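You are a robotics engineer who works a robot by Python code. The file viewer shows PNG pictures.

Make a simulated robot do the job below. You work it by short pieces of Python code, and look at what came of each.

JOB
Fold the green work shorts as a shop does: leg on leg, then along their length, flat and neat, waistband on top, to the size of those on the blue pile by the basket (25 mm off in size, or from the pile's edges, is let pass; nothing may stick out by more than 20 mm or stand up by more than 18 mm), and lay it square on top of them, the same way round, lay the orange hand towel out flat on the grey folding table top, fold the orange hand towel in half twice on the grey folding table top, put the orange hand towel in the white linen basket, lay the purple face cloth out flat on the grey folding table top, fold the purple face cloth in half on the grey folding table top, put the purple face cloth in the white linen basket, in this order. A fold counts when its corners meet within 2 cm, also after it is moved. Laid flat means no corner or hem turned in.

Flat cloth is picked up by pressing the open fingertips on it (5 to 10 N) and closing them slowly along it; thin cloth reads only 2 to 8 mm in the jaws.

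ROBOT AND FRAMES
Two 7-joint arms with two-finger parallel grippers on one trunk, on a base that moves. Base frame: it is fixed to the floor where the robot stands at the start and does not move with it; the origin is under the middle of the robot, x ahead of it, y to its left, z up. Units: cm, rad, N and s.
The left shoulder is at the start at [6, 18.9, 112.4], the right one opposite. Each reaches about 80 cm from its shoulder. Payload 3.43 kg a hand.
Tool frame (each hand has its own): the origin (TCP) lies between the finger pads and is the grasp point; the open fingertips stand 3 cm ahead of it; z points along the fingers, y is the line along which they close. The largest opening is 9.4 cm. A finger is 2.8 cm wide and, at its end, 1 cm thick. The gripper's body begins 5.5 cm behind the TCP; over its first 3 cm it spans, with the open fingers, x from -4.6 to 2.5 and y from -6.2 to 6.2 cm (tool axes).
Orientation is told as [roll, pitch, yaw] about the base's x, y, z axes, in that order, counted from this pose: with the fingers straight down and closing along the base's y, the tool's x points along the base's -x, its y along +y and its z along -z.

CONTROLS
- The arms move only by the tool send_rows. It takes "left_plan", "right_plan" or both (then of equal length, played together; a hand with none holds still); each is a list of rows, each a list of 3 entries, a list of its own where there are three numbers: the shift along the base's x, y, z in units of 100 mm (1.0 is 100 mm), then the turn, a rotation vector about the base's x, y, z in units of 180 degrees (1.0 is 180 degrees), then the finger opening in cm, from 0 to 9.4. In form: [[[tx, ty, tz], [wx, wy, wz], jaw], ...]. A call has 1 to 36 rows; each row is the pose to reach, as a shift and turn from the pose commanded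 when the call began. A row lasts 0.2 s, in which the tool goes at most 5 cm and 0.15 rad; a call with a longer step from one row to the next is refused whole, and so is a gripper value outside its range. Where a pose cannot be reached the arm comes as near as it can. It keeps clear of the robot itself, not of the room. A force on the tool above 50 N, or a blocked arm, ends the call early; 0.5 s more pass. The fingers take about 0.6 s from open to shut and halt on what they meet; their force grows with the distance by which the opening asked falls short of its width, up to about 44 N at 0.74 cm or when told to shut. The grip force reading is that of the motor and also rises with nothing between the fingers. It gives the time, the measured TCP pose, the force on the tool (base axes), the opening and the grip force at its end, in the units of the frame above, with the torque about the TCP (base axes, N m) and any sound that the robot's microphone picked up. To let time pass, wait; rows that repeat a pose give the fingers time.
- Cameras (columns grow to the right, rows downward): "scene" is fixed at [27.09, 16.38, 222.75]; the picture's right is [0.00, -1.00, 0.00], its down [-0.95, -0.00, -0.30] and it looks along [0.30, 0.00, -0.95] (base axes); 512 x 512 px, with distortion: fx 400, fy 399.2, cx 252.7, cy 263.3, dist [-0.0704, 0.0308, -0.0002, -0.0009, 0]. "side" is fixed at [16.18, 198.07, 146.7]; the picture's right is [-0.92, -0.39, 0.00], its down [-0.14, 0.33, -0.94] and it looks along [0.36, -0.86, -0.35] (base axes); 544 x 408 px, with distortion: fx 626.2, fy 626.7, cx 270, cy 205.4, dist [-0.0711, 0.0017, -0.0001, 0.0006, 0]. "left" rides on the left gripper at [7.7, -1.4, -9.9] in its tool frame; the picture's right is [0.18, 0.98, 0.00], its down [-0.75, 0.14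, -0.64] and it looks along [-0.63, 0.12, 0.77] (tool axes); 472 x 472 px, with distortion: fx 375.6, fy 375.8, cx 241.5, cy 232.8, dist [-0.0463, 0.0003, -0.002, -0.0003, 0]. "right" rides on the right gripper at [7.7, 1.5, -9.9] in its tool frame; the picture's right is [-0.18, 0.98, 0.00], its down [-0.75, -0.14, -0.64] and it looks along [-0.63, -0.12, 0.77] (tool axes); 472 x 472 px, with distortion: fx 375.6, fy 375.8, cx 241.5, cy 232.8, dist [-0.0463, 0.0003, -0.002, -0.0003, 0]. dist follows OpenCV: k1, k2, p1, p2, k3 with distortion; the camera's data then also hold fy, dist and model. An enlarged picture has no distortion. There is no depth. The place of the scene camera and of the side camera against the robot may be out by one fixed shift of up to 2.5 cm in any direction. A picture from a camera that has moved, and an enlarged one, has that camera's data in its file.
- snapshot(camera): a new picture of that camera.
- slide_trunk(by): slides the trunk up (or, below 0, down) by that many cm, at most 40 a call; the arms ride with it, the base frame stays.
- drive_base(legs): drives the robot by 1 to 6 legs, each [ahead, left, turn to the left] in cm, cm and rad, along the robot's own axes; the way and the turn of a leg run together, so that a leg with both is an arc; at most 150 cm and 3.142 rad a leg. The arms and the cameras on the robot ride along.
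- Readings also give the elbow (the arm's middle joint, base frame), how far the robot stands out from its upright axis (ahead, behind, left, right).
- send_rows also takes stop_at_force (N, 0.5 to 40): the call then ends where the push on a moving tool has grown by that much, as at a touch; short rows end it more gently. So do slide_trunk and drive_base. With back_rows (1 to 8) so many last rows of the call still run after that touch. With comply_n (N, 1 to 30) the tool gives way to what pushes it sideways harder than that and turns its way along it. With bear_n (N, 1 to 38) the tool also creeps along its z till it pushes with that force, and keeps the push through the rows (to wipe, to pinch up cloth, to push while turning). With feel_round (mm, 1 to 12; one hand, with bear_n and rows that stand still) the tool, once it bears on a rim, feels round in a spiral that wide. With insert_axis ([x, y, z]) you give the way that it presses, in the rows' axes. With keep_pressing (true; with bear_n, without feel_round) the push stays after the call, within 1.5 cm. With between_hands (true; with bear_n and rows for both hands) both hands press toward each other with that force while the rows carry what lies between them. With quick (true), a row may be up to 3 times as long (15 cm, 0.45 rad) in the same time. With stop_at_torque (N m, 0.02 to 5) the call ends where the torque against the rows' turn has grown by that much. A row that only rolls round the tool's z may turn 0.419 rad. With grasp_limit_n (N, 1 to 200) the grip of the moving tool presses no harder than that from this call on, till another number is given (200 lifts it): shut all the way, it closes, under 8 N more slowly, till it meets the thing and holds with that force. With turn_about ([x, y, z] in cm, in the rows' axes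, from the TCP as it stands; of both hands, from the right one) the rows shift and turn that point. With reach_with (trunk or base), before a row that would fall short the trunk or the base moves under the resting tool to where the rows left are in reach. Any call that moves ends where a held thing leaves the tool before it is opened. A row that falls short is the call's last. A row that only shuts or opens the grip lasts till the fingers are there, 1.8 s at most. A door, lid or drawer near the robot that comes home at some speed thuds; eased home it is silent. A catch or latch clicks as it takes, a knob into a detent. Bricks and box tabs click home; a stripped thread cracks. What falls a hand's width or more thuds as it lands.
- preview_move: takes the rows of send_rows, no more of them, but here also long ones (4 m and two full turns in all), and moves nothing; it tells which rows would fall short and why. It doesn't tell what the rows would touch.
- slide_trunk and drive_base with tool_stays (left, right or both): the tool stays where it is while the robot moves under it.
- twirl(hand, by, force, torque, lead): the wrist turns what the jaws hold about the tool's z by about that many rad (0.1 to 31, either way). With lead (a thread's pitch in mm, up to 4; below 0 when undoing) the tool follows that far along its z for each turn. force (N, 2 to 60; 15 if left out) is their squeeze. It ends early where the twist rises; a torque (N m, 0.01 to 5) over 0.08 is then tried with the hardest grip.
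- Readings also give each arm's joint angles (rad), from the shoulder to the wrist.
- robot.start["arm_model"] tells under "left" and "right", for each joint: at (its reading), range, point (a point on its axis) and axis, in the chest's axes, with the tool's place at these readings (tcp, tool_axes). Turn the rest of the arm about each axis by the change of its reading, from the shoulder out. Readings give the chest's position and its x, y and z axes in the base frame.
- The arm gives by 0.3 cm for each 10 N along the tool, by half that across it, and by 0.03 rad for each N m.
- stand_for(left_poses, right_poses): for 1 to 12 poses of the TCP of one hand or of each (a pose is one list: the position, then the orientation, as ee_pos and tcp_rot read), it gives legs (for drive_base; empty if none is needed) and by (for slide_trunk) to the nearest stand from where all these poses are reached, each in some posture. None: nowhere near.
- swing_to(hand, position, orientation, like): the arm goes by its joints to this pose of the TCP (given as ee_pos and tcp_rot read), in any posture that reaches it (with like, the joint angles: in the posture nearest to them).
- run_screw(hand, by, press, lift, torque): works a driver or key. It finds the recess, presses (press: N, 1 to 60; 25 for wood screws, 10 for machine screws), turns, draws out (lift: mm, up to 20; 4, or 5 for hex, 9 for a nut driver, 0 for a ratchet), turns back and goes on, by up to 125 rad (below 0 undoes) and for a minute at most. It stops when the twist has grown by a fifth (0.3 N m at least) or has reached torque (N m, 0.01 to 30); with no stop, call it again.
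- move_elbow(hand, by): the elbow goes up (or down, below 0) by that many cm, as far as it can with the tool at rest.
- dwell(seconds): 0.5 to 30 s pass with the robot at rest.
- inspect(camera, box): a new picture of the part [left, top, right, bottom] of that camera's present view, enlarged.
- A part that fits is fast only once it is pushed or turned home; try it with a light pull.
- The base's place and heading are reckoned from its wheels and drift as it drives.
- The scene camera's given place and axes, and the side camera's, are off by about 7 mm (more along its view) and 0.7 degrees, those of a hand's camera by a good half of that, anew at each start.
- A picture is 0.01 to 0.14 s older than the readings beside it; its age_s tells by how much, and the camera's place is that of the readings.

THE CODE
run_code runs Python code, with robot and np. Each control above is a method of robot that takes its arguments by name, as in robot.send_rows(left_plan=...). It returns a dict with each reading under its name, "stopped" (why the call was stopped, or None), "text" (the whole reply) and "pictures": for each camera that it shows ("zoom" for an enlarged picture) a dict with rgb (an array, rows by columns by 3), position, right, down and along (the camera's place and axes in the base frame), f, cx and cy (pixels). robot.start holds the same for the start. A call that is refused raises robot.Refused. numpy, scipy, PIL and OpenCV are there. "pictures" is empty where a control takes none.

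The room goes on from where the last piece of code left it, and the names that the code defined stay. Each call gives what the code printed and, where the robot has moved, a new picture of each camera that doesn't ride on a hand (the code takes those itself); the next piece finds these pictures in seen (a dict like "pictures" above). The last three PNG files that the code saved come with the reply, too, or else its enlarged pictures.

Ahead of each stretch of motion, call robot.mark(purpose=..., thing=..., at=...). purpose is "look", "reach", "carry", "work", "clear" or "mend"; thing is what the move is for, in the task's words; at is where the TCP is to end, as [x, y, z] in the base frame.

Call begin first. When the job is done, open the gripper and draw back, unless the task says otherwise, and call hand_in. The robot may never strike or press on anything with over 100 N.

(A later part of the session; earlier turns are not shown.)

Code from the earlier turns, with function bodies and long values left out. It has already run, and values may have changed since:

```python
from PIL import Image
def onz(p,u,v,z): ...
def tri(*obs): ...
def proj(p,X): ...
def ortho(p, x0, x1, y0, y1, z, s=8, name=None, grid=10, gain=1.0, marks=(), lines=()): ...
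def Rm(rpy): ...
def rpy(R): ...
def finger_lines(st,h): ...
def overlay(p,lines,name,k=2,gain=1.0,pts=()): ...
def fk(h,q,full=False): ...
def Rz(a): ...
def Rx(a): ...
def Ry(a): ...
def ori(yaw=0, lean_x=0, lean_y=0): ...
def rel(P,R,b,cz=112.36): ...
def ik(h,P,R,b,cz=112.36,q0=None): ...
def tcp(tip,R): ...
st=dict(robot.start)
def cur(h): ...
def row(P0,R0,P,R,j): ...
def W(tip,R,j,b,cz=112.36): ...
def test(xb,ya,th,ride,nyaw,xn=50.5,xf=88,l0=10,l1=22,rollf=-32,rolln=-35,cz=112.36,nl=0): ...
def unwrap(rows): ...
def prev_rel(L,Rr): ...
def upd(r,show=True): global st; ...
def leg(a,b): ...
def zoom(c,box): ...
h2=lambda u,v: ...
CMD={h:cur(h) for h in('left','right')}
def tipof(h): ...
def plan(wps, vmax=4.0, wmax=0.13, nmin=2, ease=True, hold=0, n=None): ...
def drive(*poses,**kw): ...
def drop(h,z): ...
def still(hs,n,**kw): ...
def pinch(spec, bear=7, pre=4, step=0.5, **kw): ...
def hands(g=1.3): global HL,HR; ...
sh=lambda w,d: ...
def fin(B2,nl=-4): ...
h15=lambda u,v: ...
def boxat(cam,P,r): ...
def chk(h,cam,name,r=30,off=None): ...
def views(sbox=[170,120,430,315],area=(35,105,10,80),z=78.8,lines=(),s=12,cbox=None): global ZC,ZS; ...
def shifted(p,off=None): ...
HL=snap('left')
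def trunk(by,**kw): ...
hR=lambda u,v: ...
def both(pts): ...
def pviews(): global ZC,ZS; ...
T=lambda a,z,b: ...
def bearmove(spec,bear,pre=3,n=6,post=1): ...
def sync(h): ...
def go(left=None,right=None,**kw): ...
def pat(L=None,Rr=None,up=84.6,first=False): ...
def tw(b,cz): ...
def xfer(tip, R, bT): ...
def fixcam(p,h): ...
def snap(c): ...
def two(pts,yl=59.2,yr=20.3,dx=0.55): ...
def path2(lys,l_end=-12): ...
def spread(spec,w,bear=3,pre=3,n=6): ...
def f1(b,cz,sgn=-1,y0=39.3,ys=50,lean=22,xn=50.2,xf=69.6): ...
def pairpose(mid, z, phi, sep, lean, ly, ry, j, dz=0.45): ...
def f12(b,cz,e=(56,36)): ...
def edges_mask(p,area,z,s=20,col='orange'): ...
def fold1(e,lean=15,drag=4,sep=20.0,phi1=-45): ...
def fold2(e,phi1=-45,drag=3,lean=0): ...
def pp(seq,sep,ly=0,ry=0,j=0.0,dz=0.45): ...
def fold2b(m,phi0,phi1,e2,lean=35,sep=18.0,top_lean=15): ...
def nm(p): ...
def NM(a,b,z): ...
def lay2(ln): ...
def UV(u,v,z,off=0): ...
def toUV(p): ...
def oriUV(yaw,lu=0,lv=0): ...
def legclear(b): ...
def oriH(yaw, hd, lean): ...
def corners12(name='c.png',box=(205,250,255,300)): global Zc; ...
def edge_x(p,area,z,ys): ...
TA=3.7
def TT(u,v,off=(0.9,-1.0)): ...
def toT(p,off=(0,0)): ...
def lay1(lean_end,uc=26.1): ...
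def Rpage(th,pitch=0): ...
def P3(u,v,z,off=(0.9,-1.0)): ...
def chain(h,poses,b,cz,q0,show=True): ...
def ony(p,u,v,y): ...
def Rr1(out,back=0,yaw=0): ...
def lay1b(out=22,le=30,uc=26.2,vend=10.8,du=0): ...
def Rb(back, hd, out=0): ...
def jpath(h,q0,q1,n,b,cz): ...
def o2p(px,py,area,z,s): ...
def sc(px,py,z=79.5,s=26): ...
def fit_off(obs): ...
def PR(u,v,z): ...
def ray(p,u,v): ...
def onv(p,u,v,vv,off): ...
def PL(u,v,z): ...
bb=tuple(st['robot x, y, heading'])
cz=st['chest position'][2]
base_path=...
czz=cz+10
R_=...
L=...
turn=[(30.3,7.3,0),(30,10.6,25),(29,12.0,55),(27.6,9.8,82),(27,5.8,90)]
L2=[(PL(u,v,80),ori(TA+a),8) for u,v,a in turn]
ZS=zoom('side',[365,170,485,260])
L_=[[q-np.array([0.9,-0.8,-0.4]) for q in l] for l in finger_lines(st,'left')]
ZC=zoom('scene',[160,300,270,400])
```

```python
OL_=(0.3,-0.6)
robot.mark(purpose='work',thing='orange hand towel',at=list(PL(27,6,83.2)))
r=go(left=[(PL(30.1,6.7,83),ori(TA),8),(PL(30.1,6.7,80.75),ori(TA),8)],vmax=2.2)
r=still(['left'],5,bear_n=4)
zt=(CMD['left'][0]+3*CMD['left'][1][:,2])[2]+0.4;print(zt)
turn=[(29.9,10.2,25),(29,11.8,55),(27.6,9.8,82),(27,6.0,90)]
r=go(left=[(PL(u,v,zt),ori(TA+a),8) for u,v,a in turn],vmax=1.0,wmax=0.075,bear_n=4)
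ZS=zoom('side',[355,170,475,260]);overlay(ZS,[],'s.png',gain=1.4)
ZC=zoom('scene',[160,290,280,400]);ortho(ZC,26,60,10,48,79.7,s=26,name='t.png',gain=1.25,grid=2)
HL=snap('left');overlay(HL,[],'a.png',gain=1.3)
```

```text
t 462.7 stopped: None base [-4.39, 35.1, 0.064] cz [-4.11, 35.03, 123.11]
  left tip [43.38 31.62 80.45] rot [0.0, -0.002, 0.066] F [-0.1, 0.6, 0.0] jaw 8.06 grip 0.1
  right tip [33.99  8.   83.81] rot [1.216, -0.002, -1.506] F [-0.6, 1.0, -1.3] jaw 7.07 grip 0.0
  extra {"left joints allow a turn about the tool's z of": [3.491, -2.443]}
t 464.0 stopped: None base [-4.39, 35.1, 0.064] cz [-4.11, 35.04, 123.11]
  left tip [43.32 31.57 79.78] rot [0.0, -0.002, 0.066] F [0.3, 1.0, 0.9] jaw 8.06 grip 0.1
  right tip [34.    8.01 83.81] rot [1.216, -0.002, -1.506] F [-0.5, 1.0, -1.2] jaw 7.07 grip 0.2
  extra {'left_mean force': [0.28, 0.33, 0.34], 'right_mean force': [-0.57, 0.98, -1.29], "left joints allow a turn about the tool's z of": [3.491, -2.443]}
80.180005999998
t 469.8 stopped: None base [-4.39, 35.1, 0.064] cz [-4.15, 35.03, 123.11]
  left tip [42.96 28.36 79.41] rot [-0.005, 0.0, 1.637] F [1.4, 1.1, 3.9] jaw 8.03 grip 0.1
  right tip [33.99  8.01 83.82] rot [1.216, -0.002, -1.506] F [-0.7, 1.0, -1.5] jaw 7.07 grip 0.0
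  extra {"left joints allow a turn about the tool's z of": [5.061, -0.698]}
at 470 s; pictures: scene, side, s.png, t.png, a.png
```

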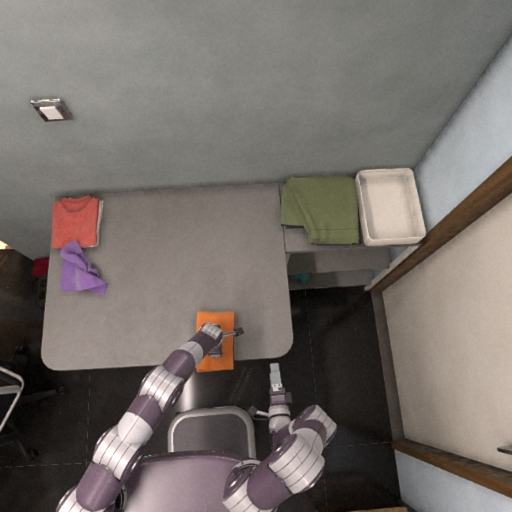

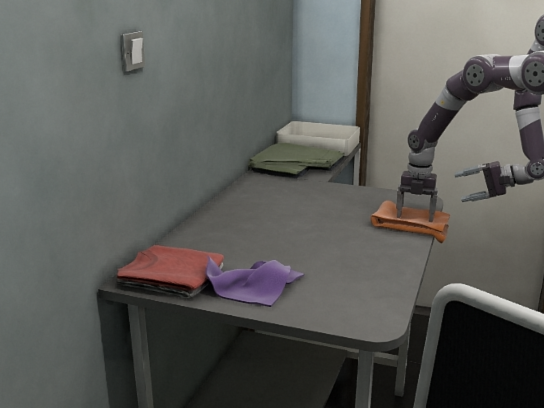

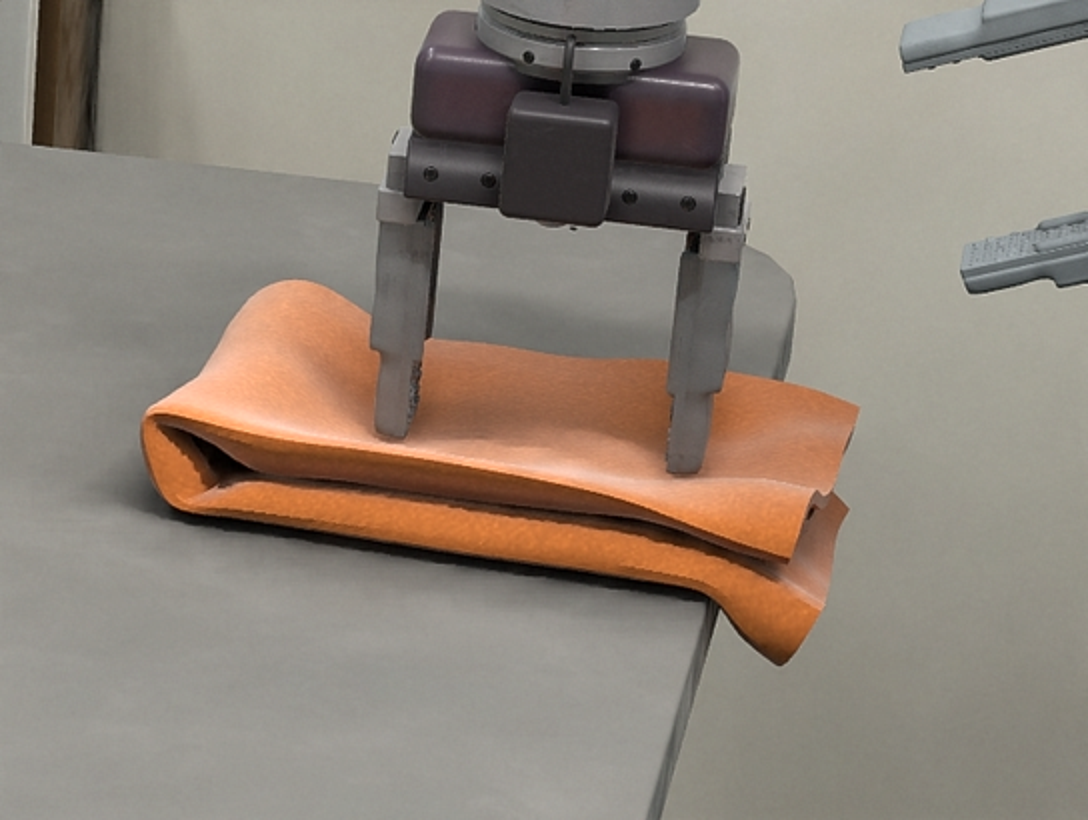

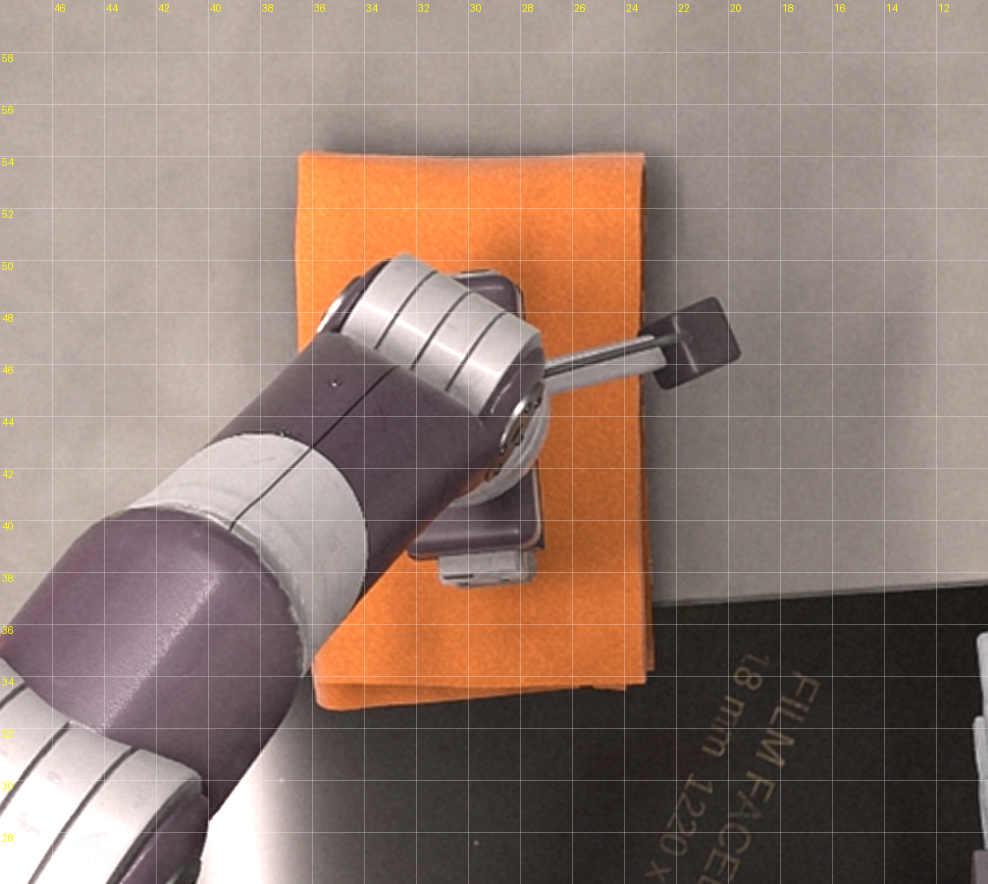

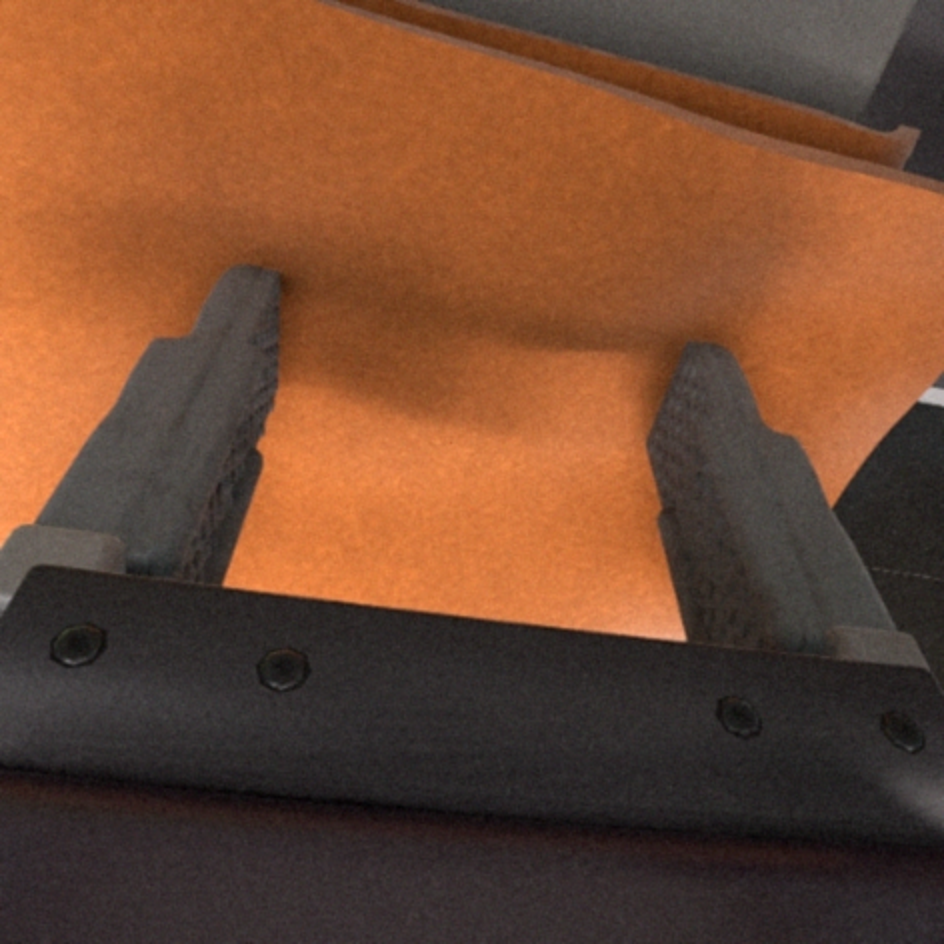

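```python
OF=(0.85,-0.75)
def PR(u,v,z): return np.r_[TT(u,v,OF),z-0.35]
robot.mark(purpose='reach',thing='orange hand towel',at=list(tcp(PR(25,-0.6,79.3),Rpage(0,15))))
L=[(PL(27,6,84),ori(TA+90),8),(PL(32,6,92),ori(TA+78),7),(PL(44,4,101),ori(TA+50),6),(PL(54,0,105),ori(TA+30),5)]
R_=[(PR(8,-5.5,83.5),Rpage(0,20),7),(PR(12,-6,82.3),Rpage(0,20),7),(PR(19,-6,80.8),Rpage(0,20),7),(PR(24.8,-5.2,79.9),Rpage(0,18),7)]
r=go(left=L,right=R_,vmax=3)
ZS=zoom('side',[385,180,485,255]);overlay(ZS,[[q-np.array([*OF,-0.35]) for q in l] for l in finger_lines(st,'right')],'s.png',gain=1.4)
ZC=zoom('scene',[180,320,260,400]);overlay(ZC,[[q-np.array([*OF,-0.35]) for q in l] for l in finger_lines(st,'right')],'t.png',gain=1.2)
HR=snap('right');overlay(HR,[],'a.png',gain=1.3)
```

```text
t 475.6 stopped: None base [-4.39, 35.1, 0.064] cz [-4.15, 35.26, 123.14]
  left tip [ 35.07  55.19 104.61] rot [0.004, 0.002, 0.588] F [0.4, 0.5, 0.3] jaw 4.89 grip 0.1
  right tip [32.36 25.33 79.63] rot [1.253, -0.002, -1.51] F [-1.0, 1.3, -1.4] jaw 7.07 grip 0.1
  extra {"left joints allow a turn about the tool's z of": [3.491, -2.443], "right joints allow a turn about the tool's z of": [0.349, -5.061]}
at 476 s; pictures: scene, side, s.png, t.png, a.png
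```

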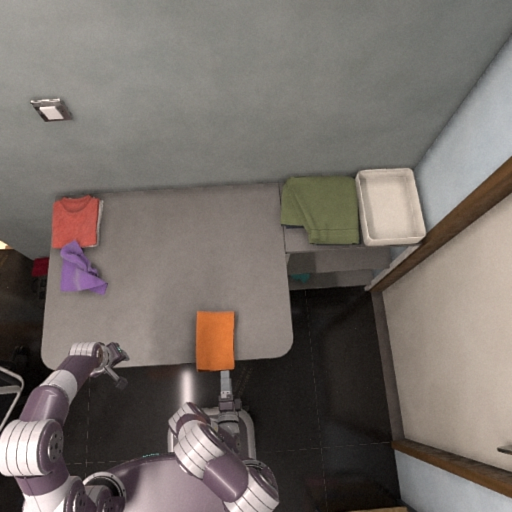

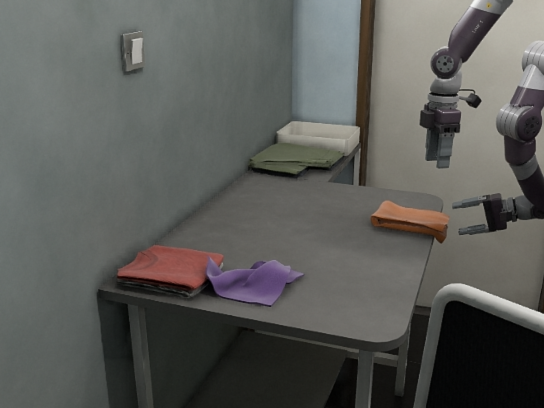

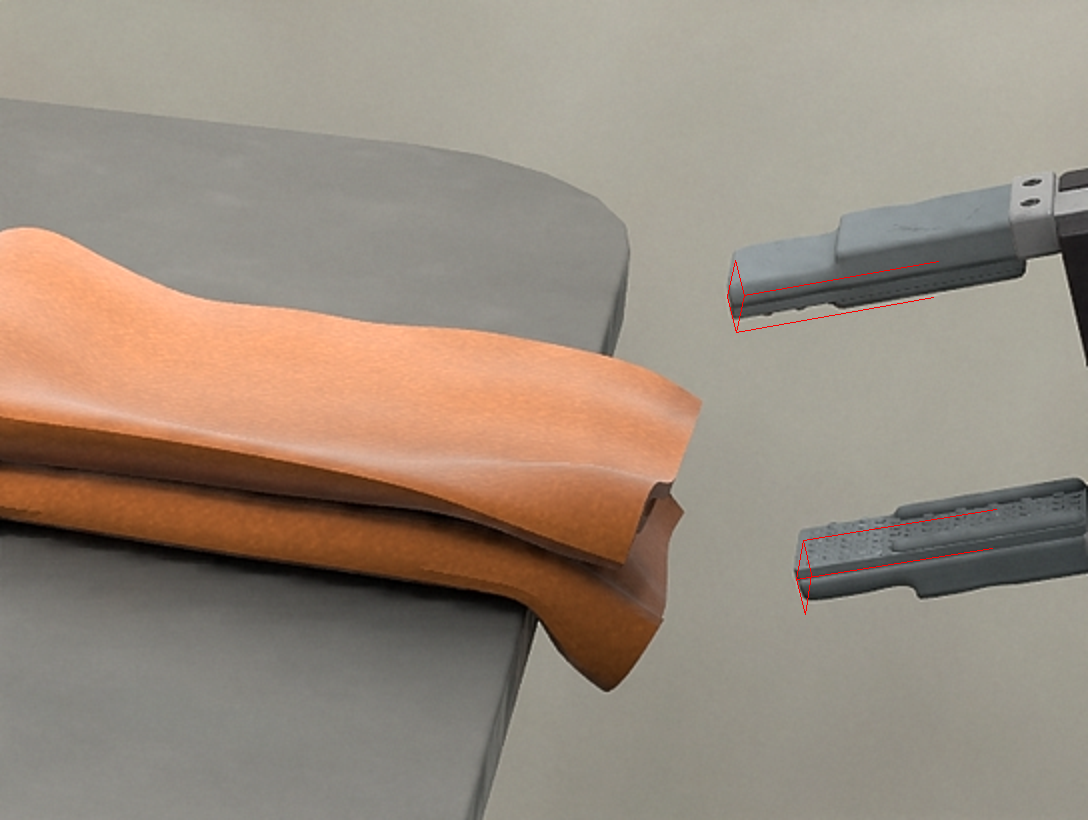

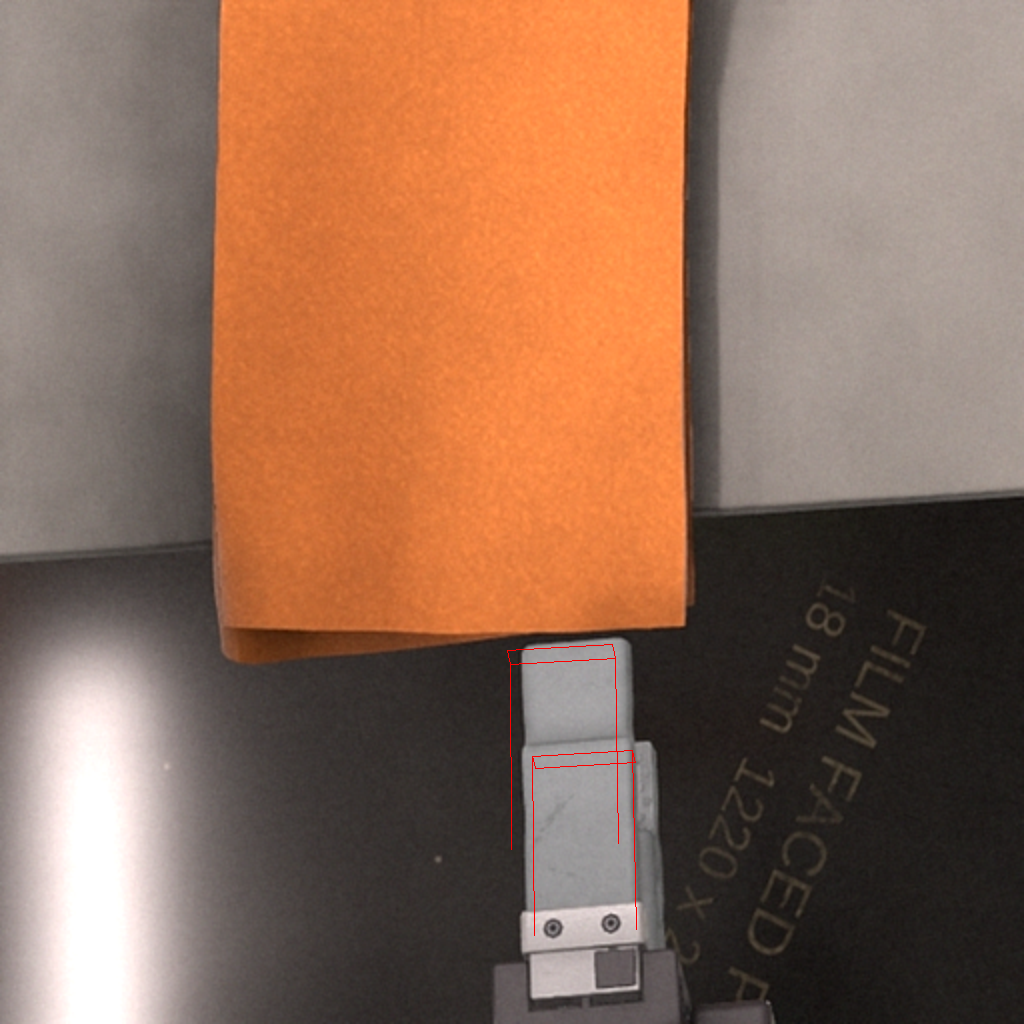

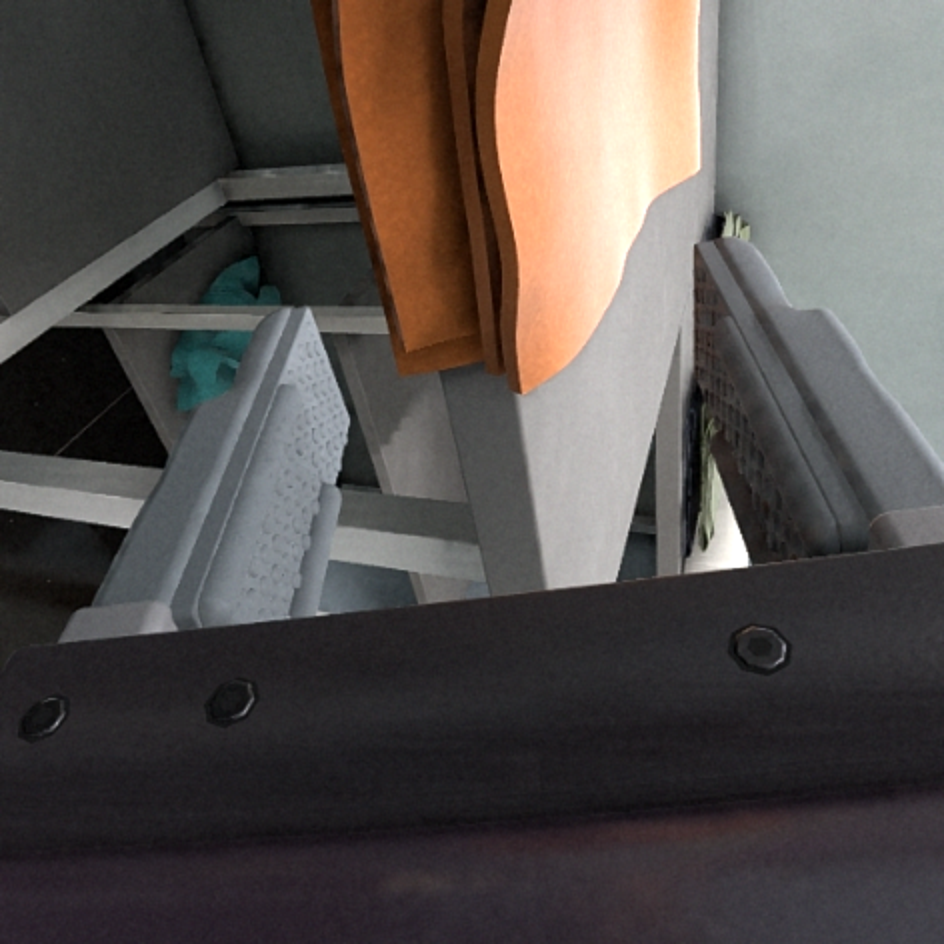

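```python
OF=(0.7,-0.35)
def PR(u,v,z): return np.r_[TT(u,v,OF),z-0.55]
R_=[(PR(25.0,-4.6,78.6),Rpage(0,14),8.5),(PR(25.4,-0.35,78.3),Rpage(0,12),8.5)]
r=go(right=R_,vmax=1.5)
HR=snap('right');overlay(HR,[],'b.png',gain=1.3)
r=go(right=[(PR(25.4,-0.35,79.0),Rpage(0,12),3.6),(PR(25.4,-0.35,79.35),Rpage(0,12),0.0)],n=9,ease=False,hold=2)
Z2=fixcam(zoom('right',[150,60,370,280]),'right');overlay(Z2,[],'a.png',gain=1.3)
ZS=zoom('side',[400,190,470,250]);overlay(ZS,[],'s.png',gain=1.4)
ZC=zoom('scene',[190,340,245,395]);overlay(ZC,[],'t.png',gain=1.2)
```

```text
t 477.8 stopped: None base [-4.39, 35.1, 0.064] cz [-4.15, 35.26, 122.99]
  left tip [ 35.07  55.17 104.61] rot [0.004, 0.002, 0.588] F [-0.1, 0.3, 0.3] jaw 4.89 grip 0.1
  right tip [37.07 26.62 77.88] rot [1.358, -0.003, -1.51] F [-1.0, 1.1, -1.6] jaw 8.48 grip 0.1
  extra {"right joints allow a turn about the tool's z of": [1.222, -4.887]}
t 480.7 stopped: None base [-4.39, 35.1, 0.064] cz [-4.14, 35.26, 122.99]
  left tip [ 35.09  55.17 104.6 ] rot [0.004, 0.002, 0.588] F [-0.1, 0.2, 0.4] jaw 4.89 grip 0.1
  right tip [37.03 26.65 78.87] rot [1.358, 0.0, -1.51] F [-0.6, 1.3, -1.9] jaw 1.14 grip 44.0
  extra {'left_mean force': [0.08, 0.44, 0.33], 'right_mean force': [-0.51, 1.35, -1.64], "right joints allow a turn about the tool's z of": [1.222, -4.887]}
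at 481 s; pictures: scene, side, a.png, s.png, t.png
```

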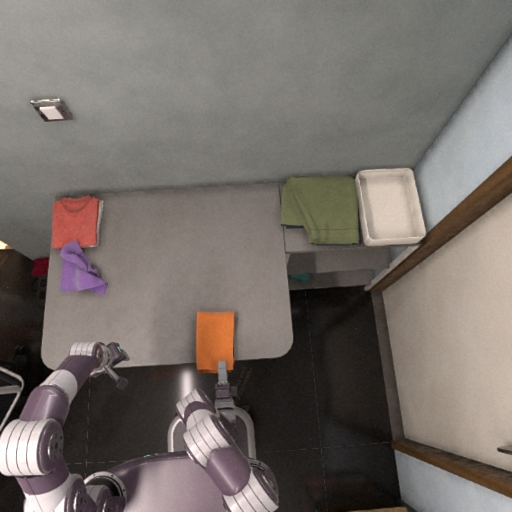

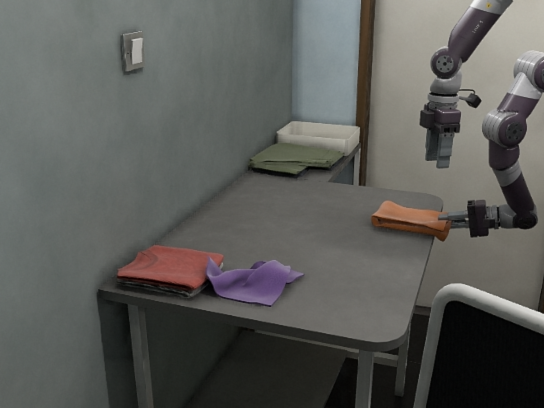

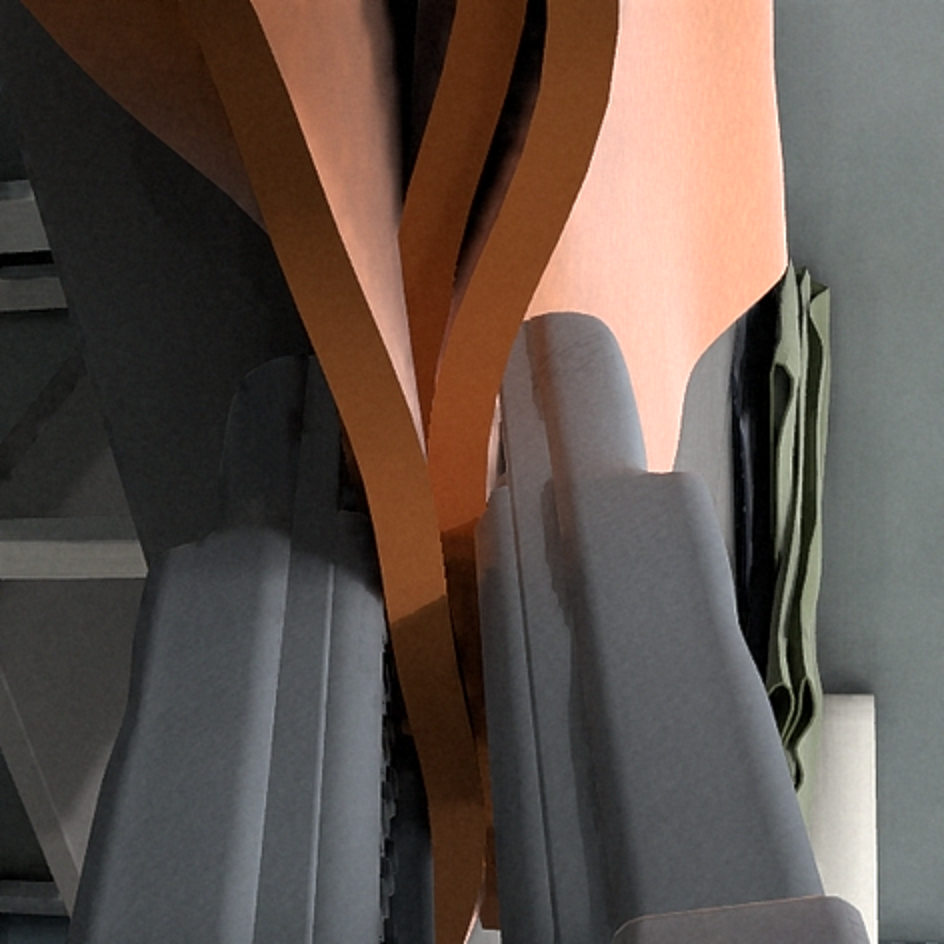

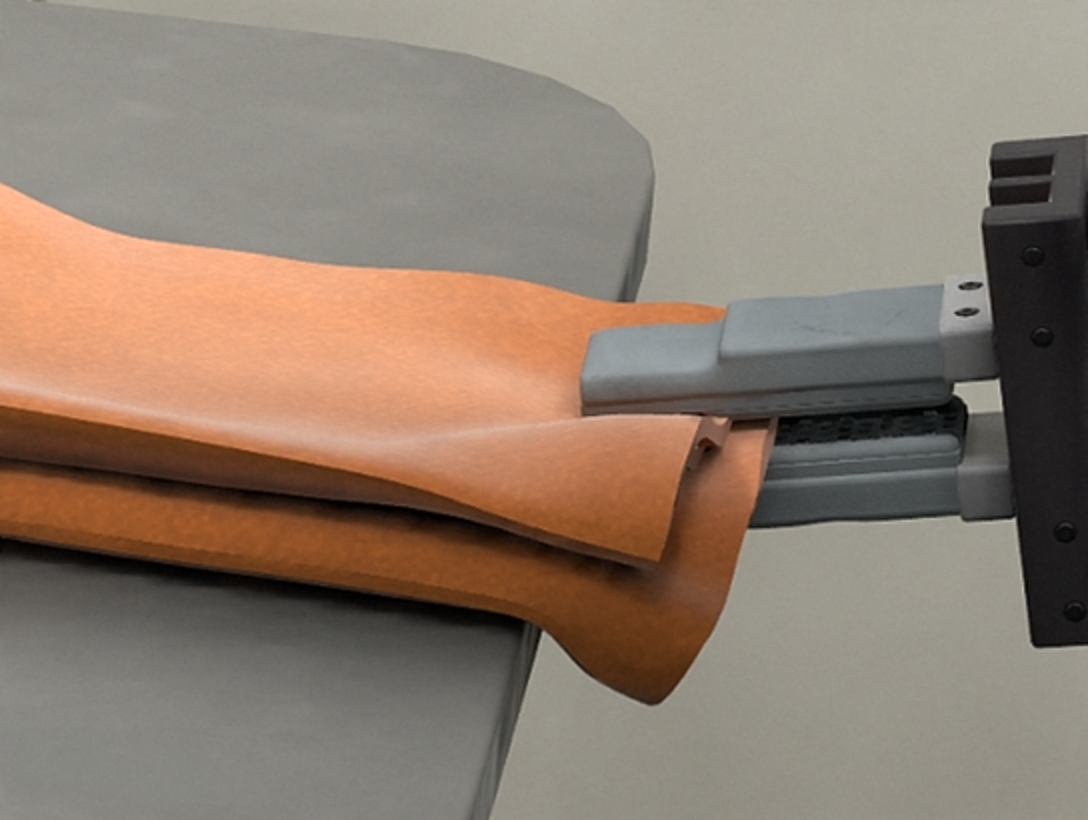

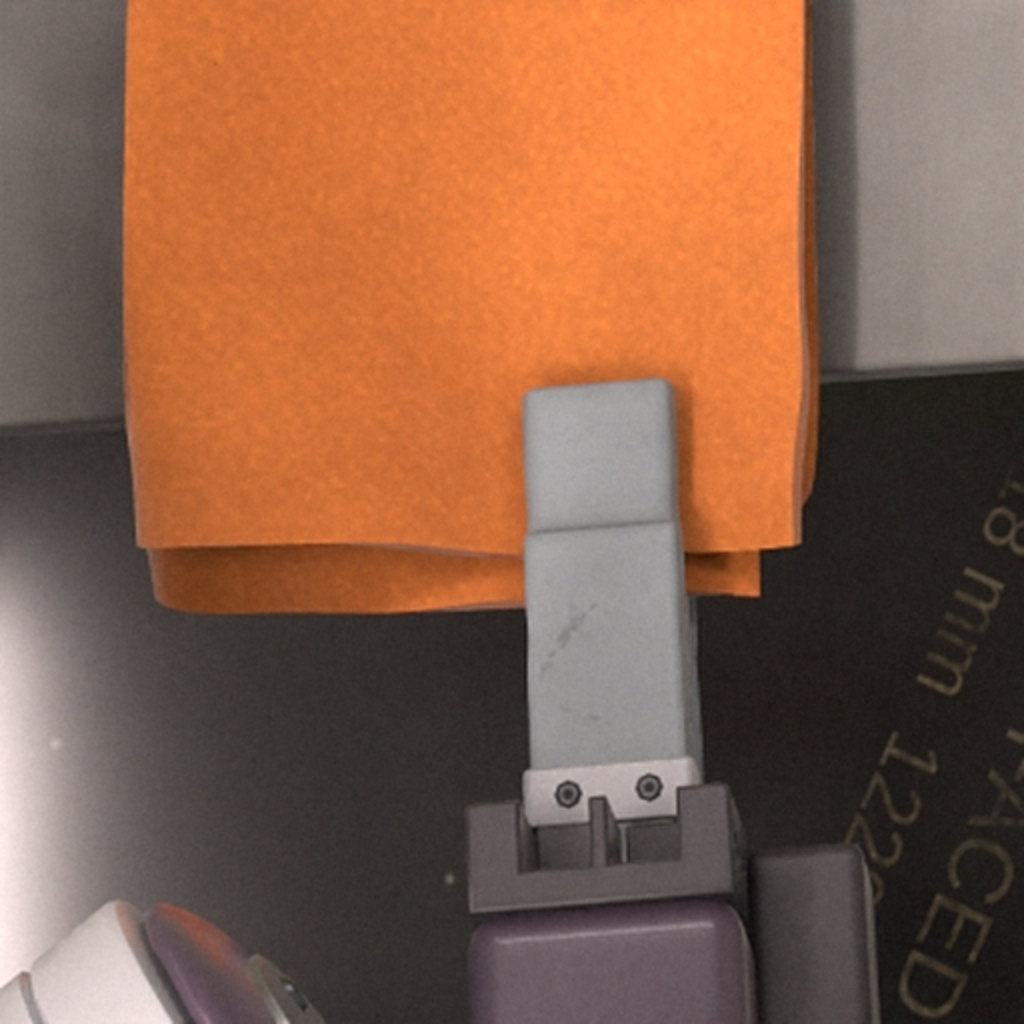

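```python
Z2=fixcam(zoom('right',[170,90,300,220]),'right')
im=(255*(np.clip(Z2['rgb']/255*1.0,0,1)**0.45)).astype(np.uint8);Image.fromarray(im).resize((944,944),Image.BICUBIC).save('a.png')
HR=snap('right');im=(255*(np.clip(HR['rgb']/255*1.0,0,1)**0.55)).astype(np.uint8);Image.fromarray(im).resize((944,944),Image.BICUBIC).save('b.png')
ZC=zoom('scene',[222,356,242,376]);overlay(ZC,[],'t.png',gain=1.2)
```

```text
at 481 s; pictures: a.png, b.png, t.png
```

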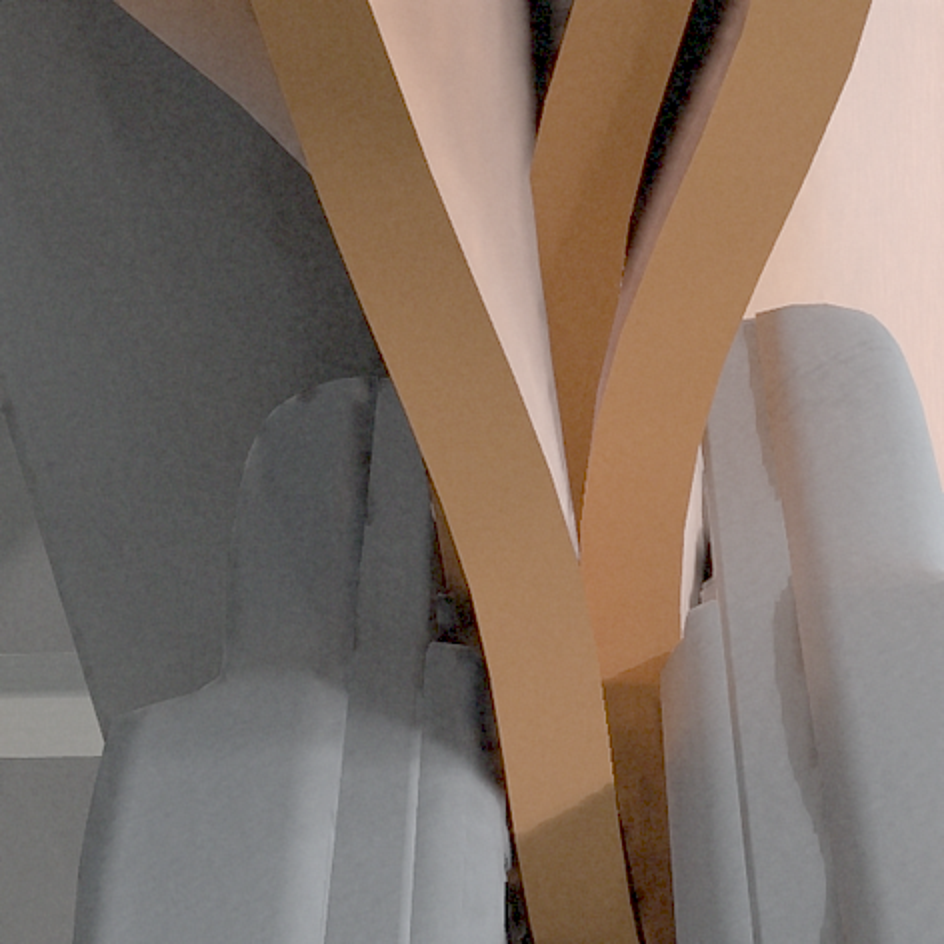

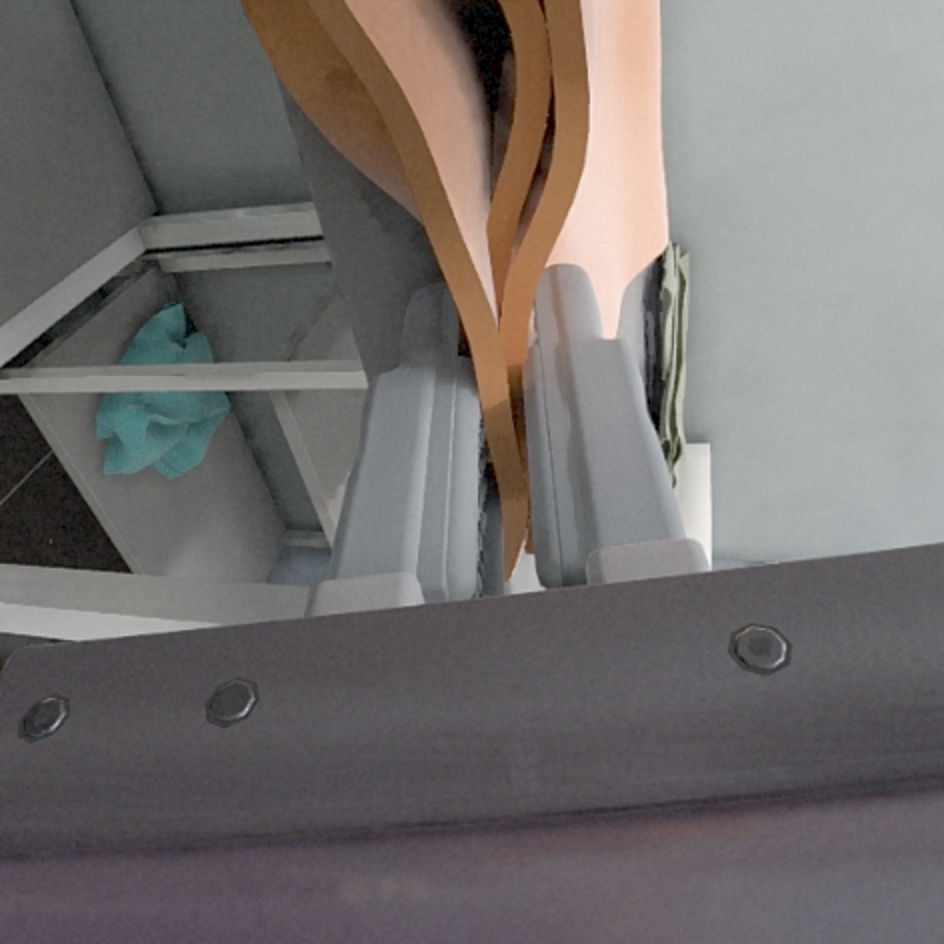

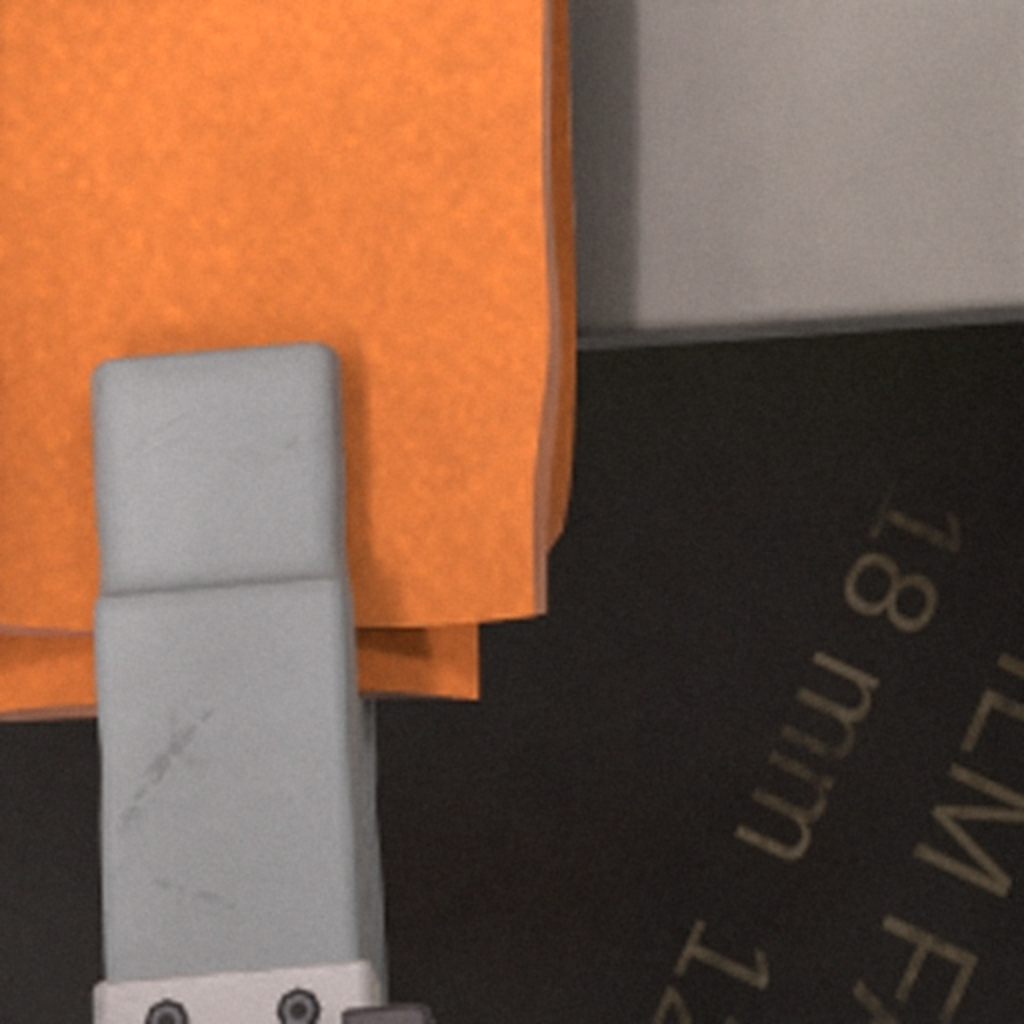

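```python
robot.mark(purpose='mend',thing='orange hand towel',at=list(tcp(PR(25.4,-1.5,79.35),Rpage(0,10))))
r=go(right=[(PR(25.4,-0.2,80.05),Rpage(0,12),3.0)],n=3,ease=False)
r=go(right=[(PR(25.4,-1.45,80.0),Rpage(0,8),3.0)],n=5,ease=False)
ZC=zoom('scene',[222,356,242,376]);overlay(ZC,[],'t.png',gain=1.2)
HR=snap('right');im=(255*(np.clip(HR['rgb']/255*1.0,0,1)**0.55)).astype(np.uint8);Image.fromarray(im).resize((944,944),Image.BICUBIC).save('b.png')
ZS=zoom('side',[400,190,470,250]);overlay(ZS,[],'s.png',gain=1.4)
```

```text
t 481.6 stopped: None base [-4.39, 35.1, 0.064] cz [-4.15, 35.26, 122.99]
  left tip [ 35.09  55.18 104.6 ] rot [0.004, 0.002, 0.588] F [0.1, 0.3, 0.4] jaw 4.89 grip 0.1
  right tip [37.23 26.68 79.59] rot [1.361, -0.002, -1.51] F [-1.0, 1.2, -1.6] jaw 2.96 grip 0.5
  extra {"right joints allow a turn about the tool's z of": [1.222, -4.887]}
t 482.9 stopped: None base [-4.39, 35.1, 0.064] cz [-4.16, 35.27, 122.99]
  left tip [ 35.08  55.18 104.6 ] rot [0.004, 0.002, 0.588] F [0.0, 0.3, 0.4] jaw 4.89 grip 0.1
  right tip [35.93 26.56 79.59] rot [1.424, 0.0, -1.511] F [-0.4, 1.4, -1.5] jaw 2.96 grip 0.1
  extra {"right joints allow a turn about the tool's z of": [1.047, -4.887]}
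at 483 s; pictures: scene, side, t.png, b.png, s.png
```

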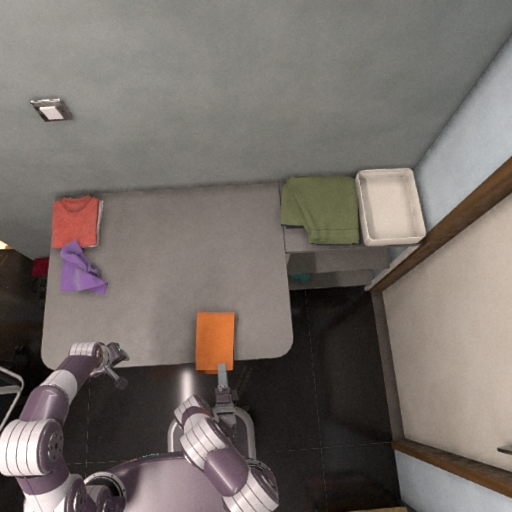

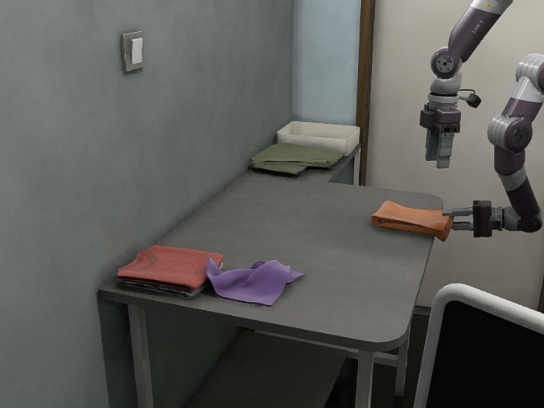

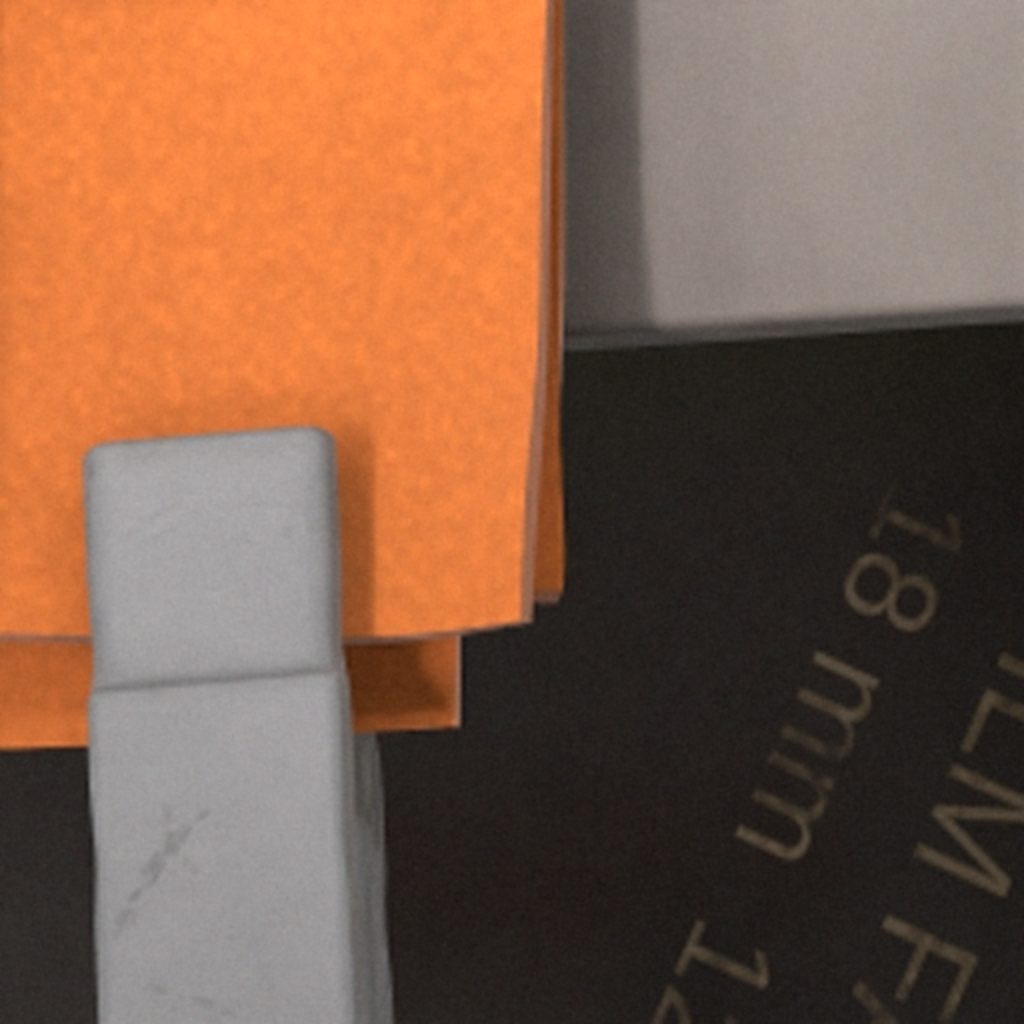

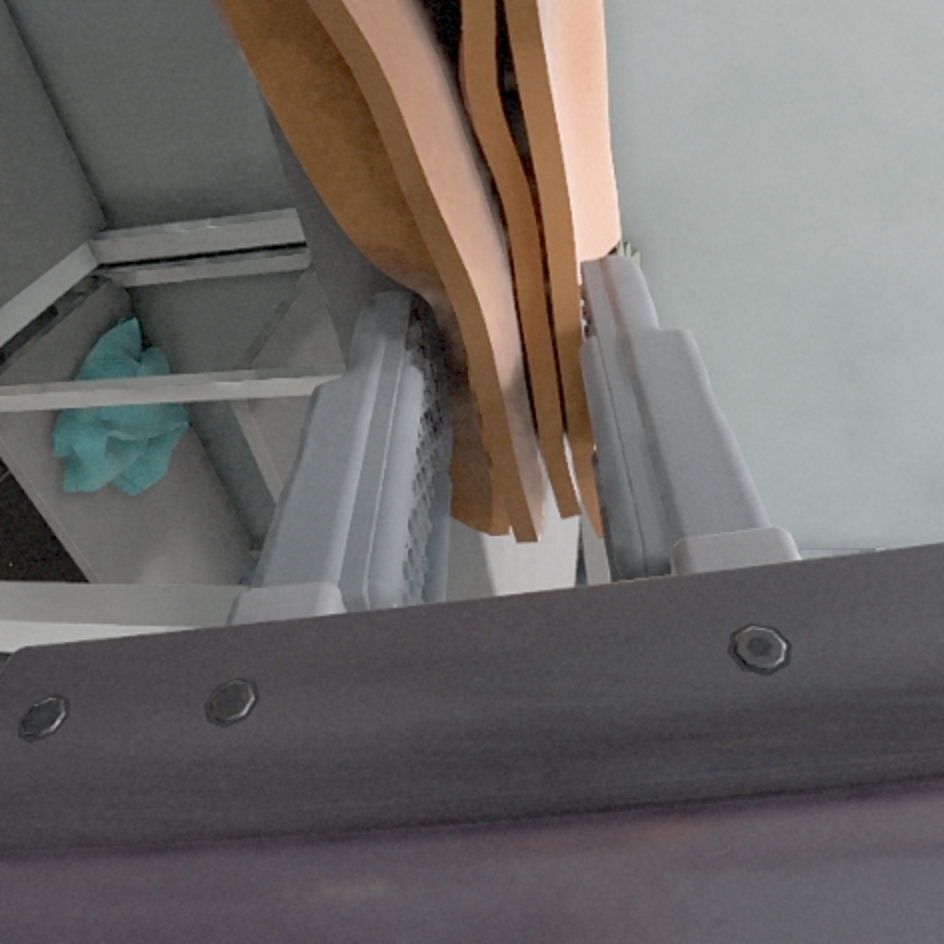

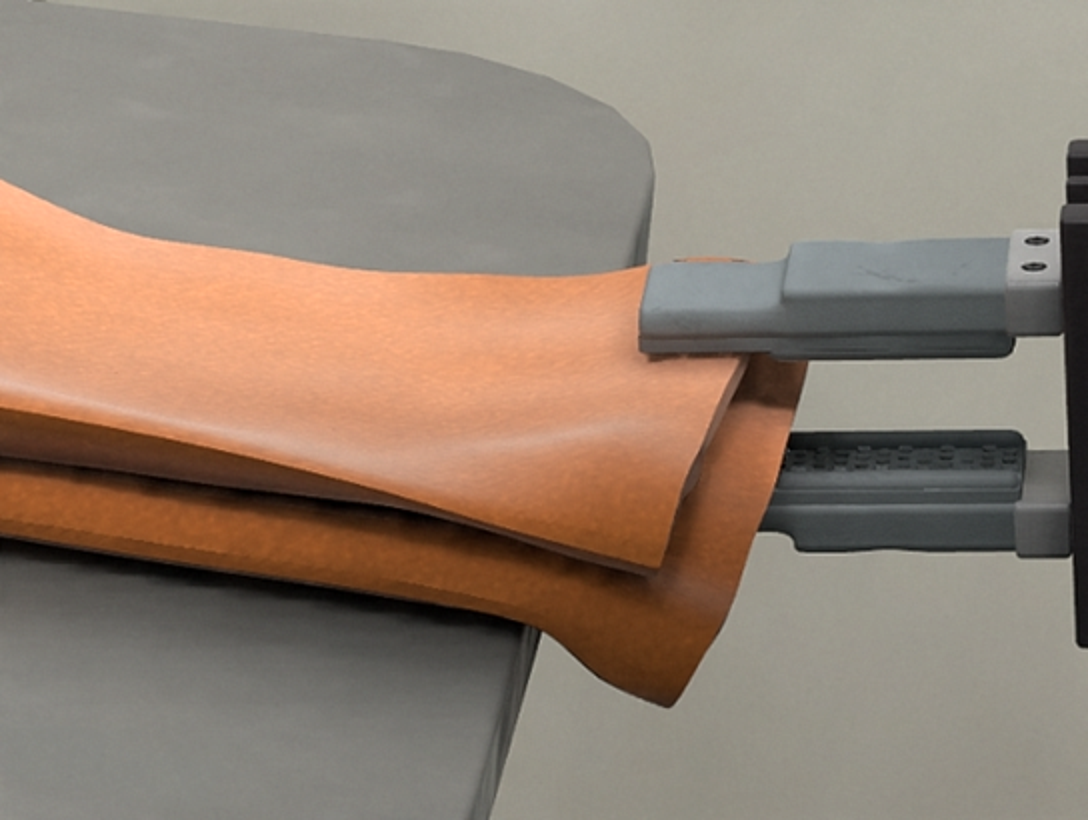

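```python
Z2=fixcam(zoom('right',[190,130,360,300]),'right')
im=(255*(np.clip(Z2['rgb']/255*1.0,0,1)**0.55)).astype(np.uint8);Image.fromarray(im).resize((944,944),Image.BICUBIC).save('a.png')
off=np.array([*OF,-0.55])
def shifted(p,off): q=dict(p);q['position']=np.array(p['position'])-off;return q
HRc=shifted(HR,off)
for k,(a,b) in dict(A1=((500,532),(562,600)),B1=((527,540),(460,725)),A2=((600,535),(528,623))).items():
    X,e=tri((ZC,b[0]/2,b[1]/2),(dict(HRc),a[0]/2,a[1]/2));print(k,toT(X),X[2],e)
```

```text
A1 [20.21 -0.62] 67.05 [2.77, 11.76]
B1 [21.78 -2.33] 67.31 [2.43, 12.7]
A2 [21.32 -1.86] 70.18 [1.57, 11.64]
at 483 s; pictures: a.png
```

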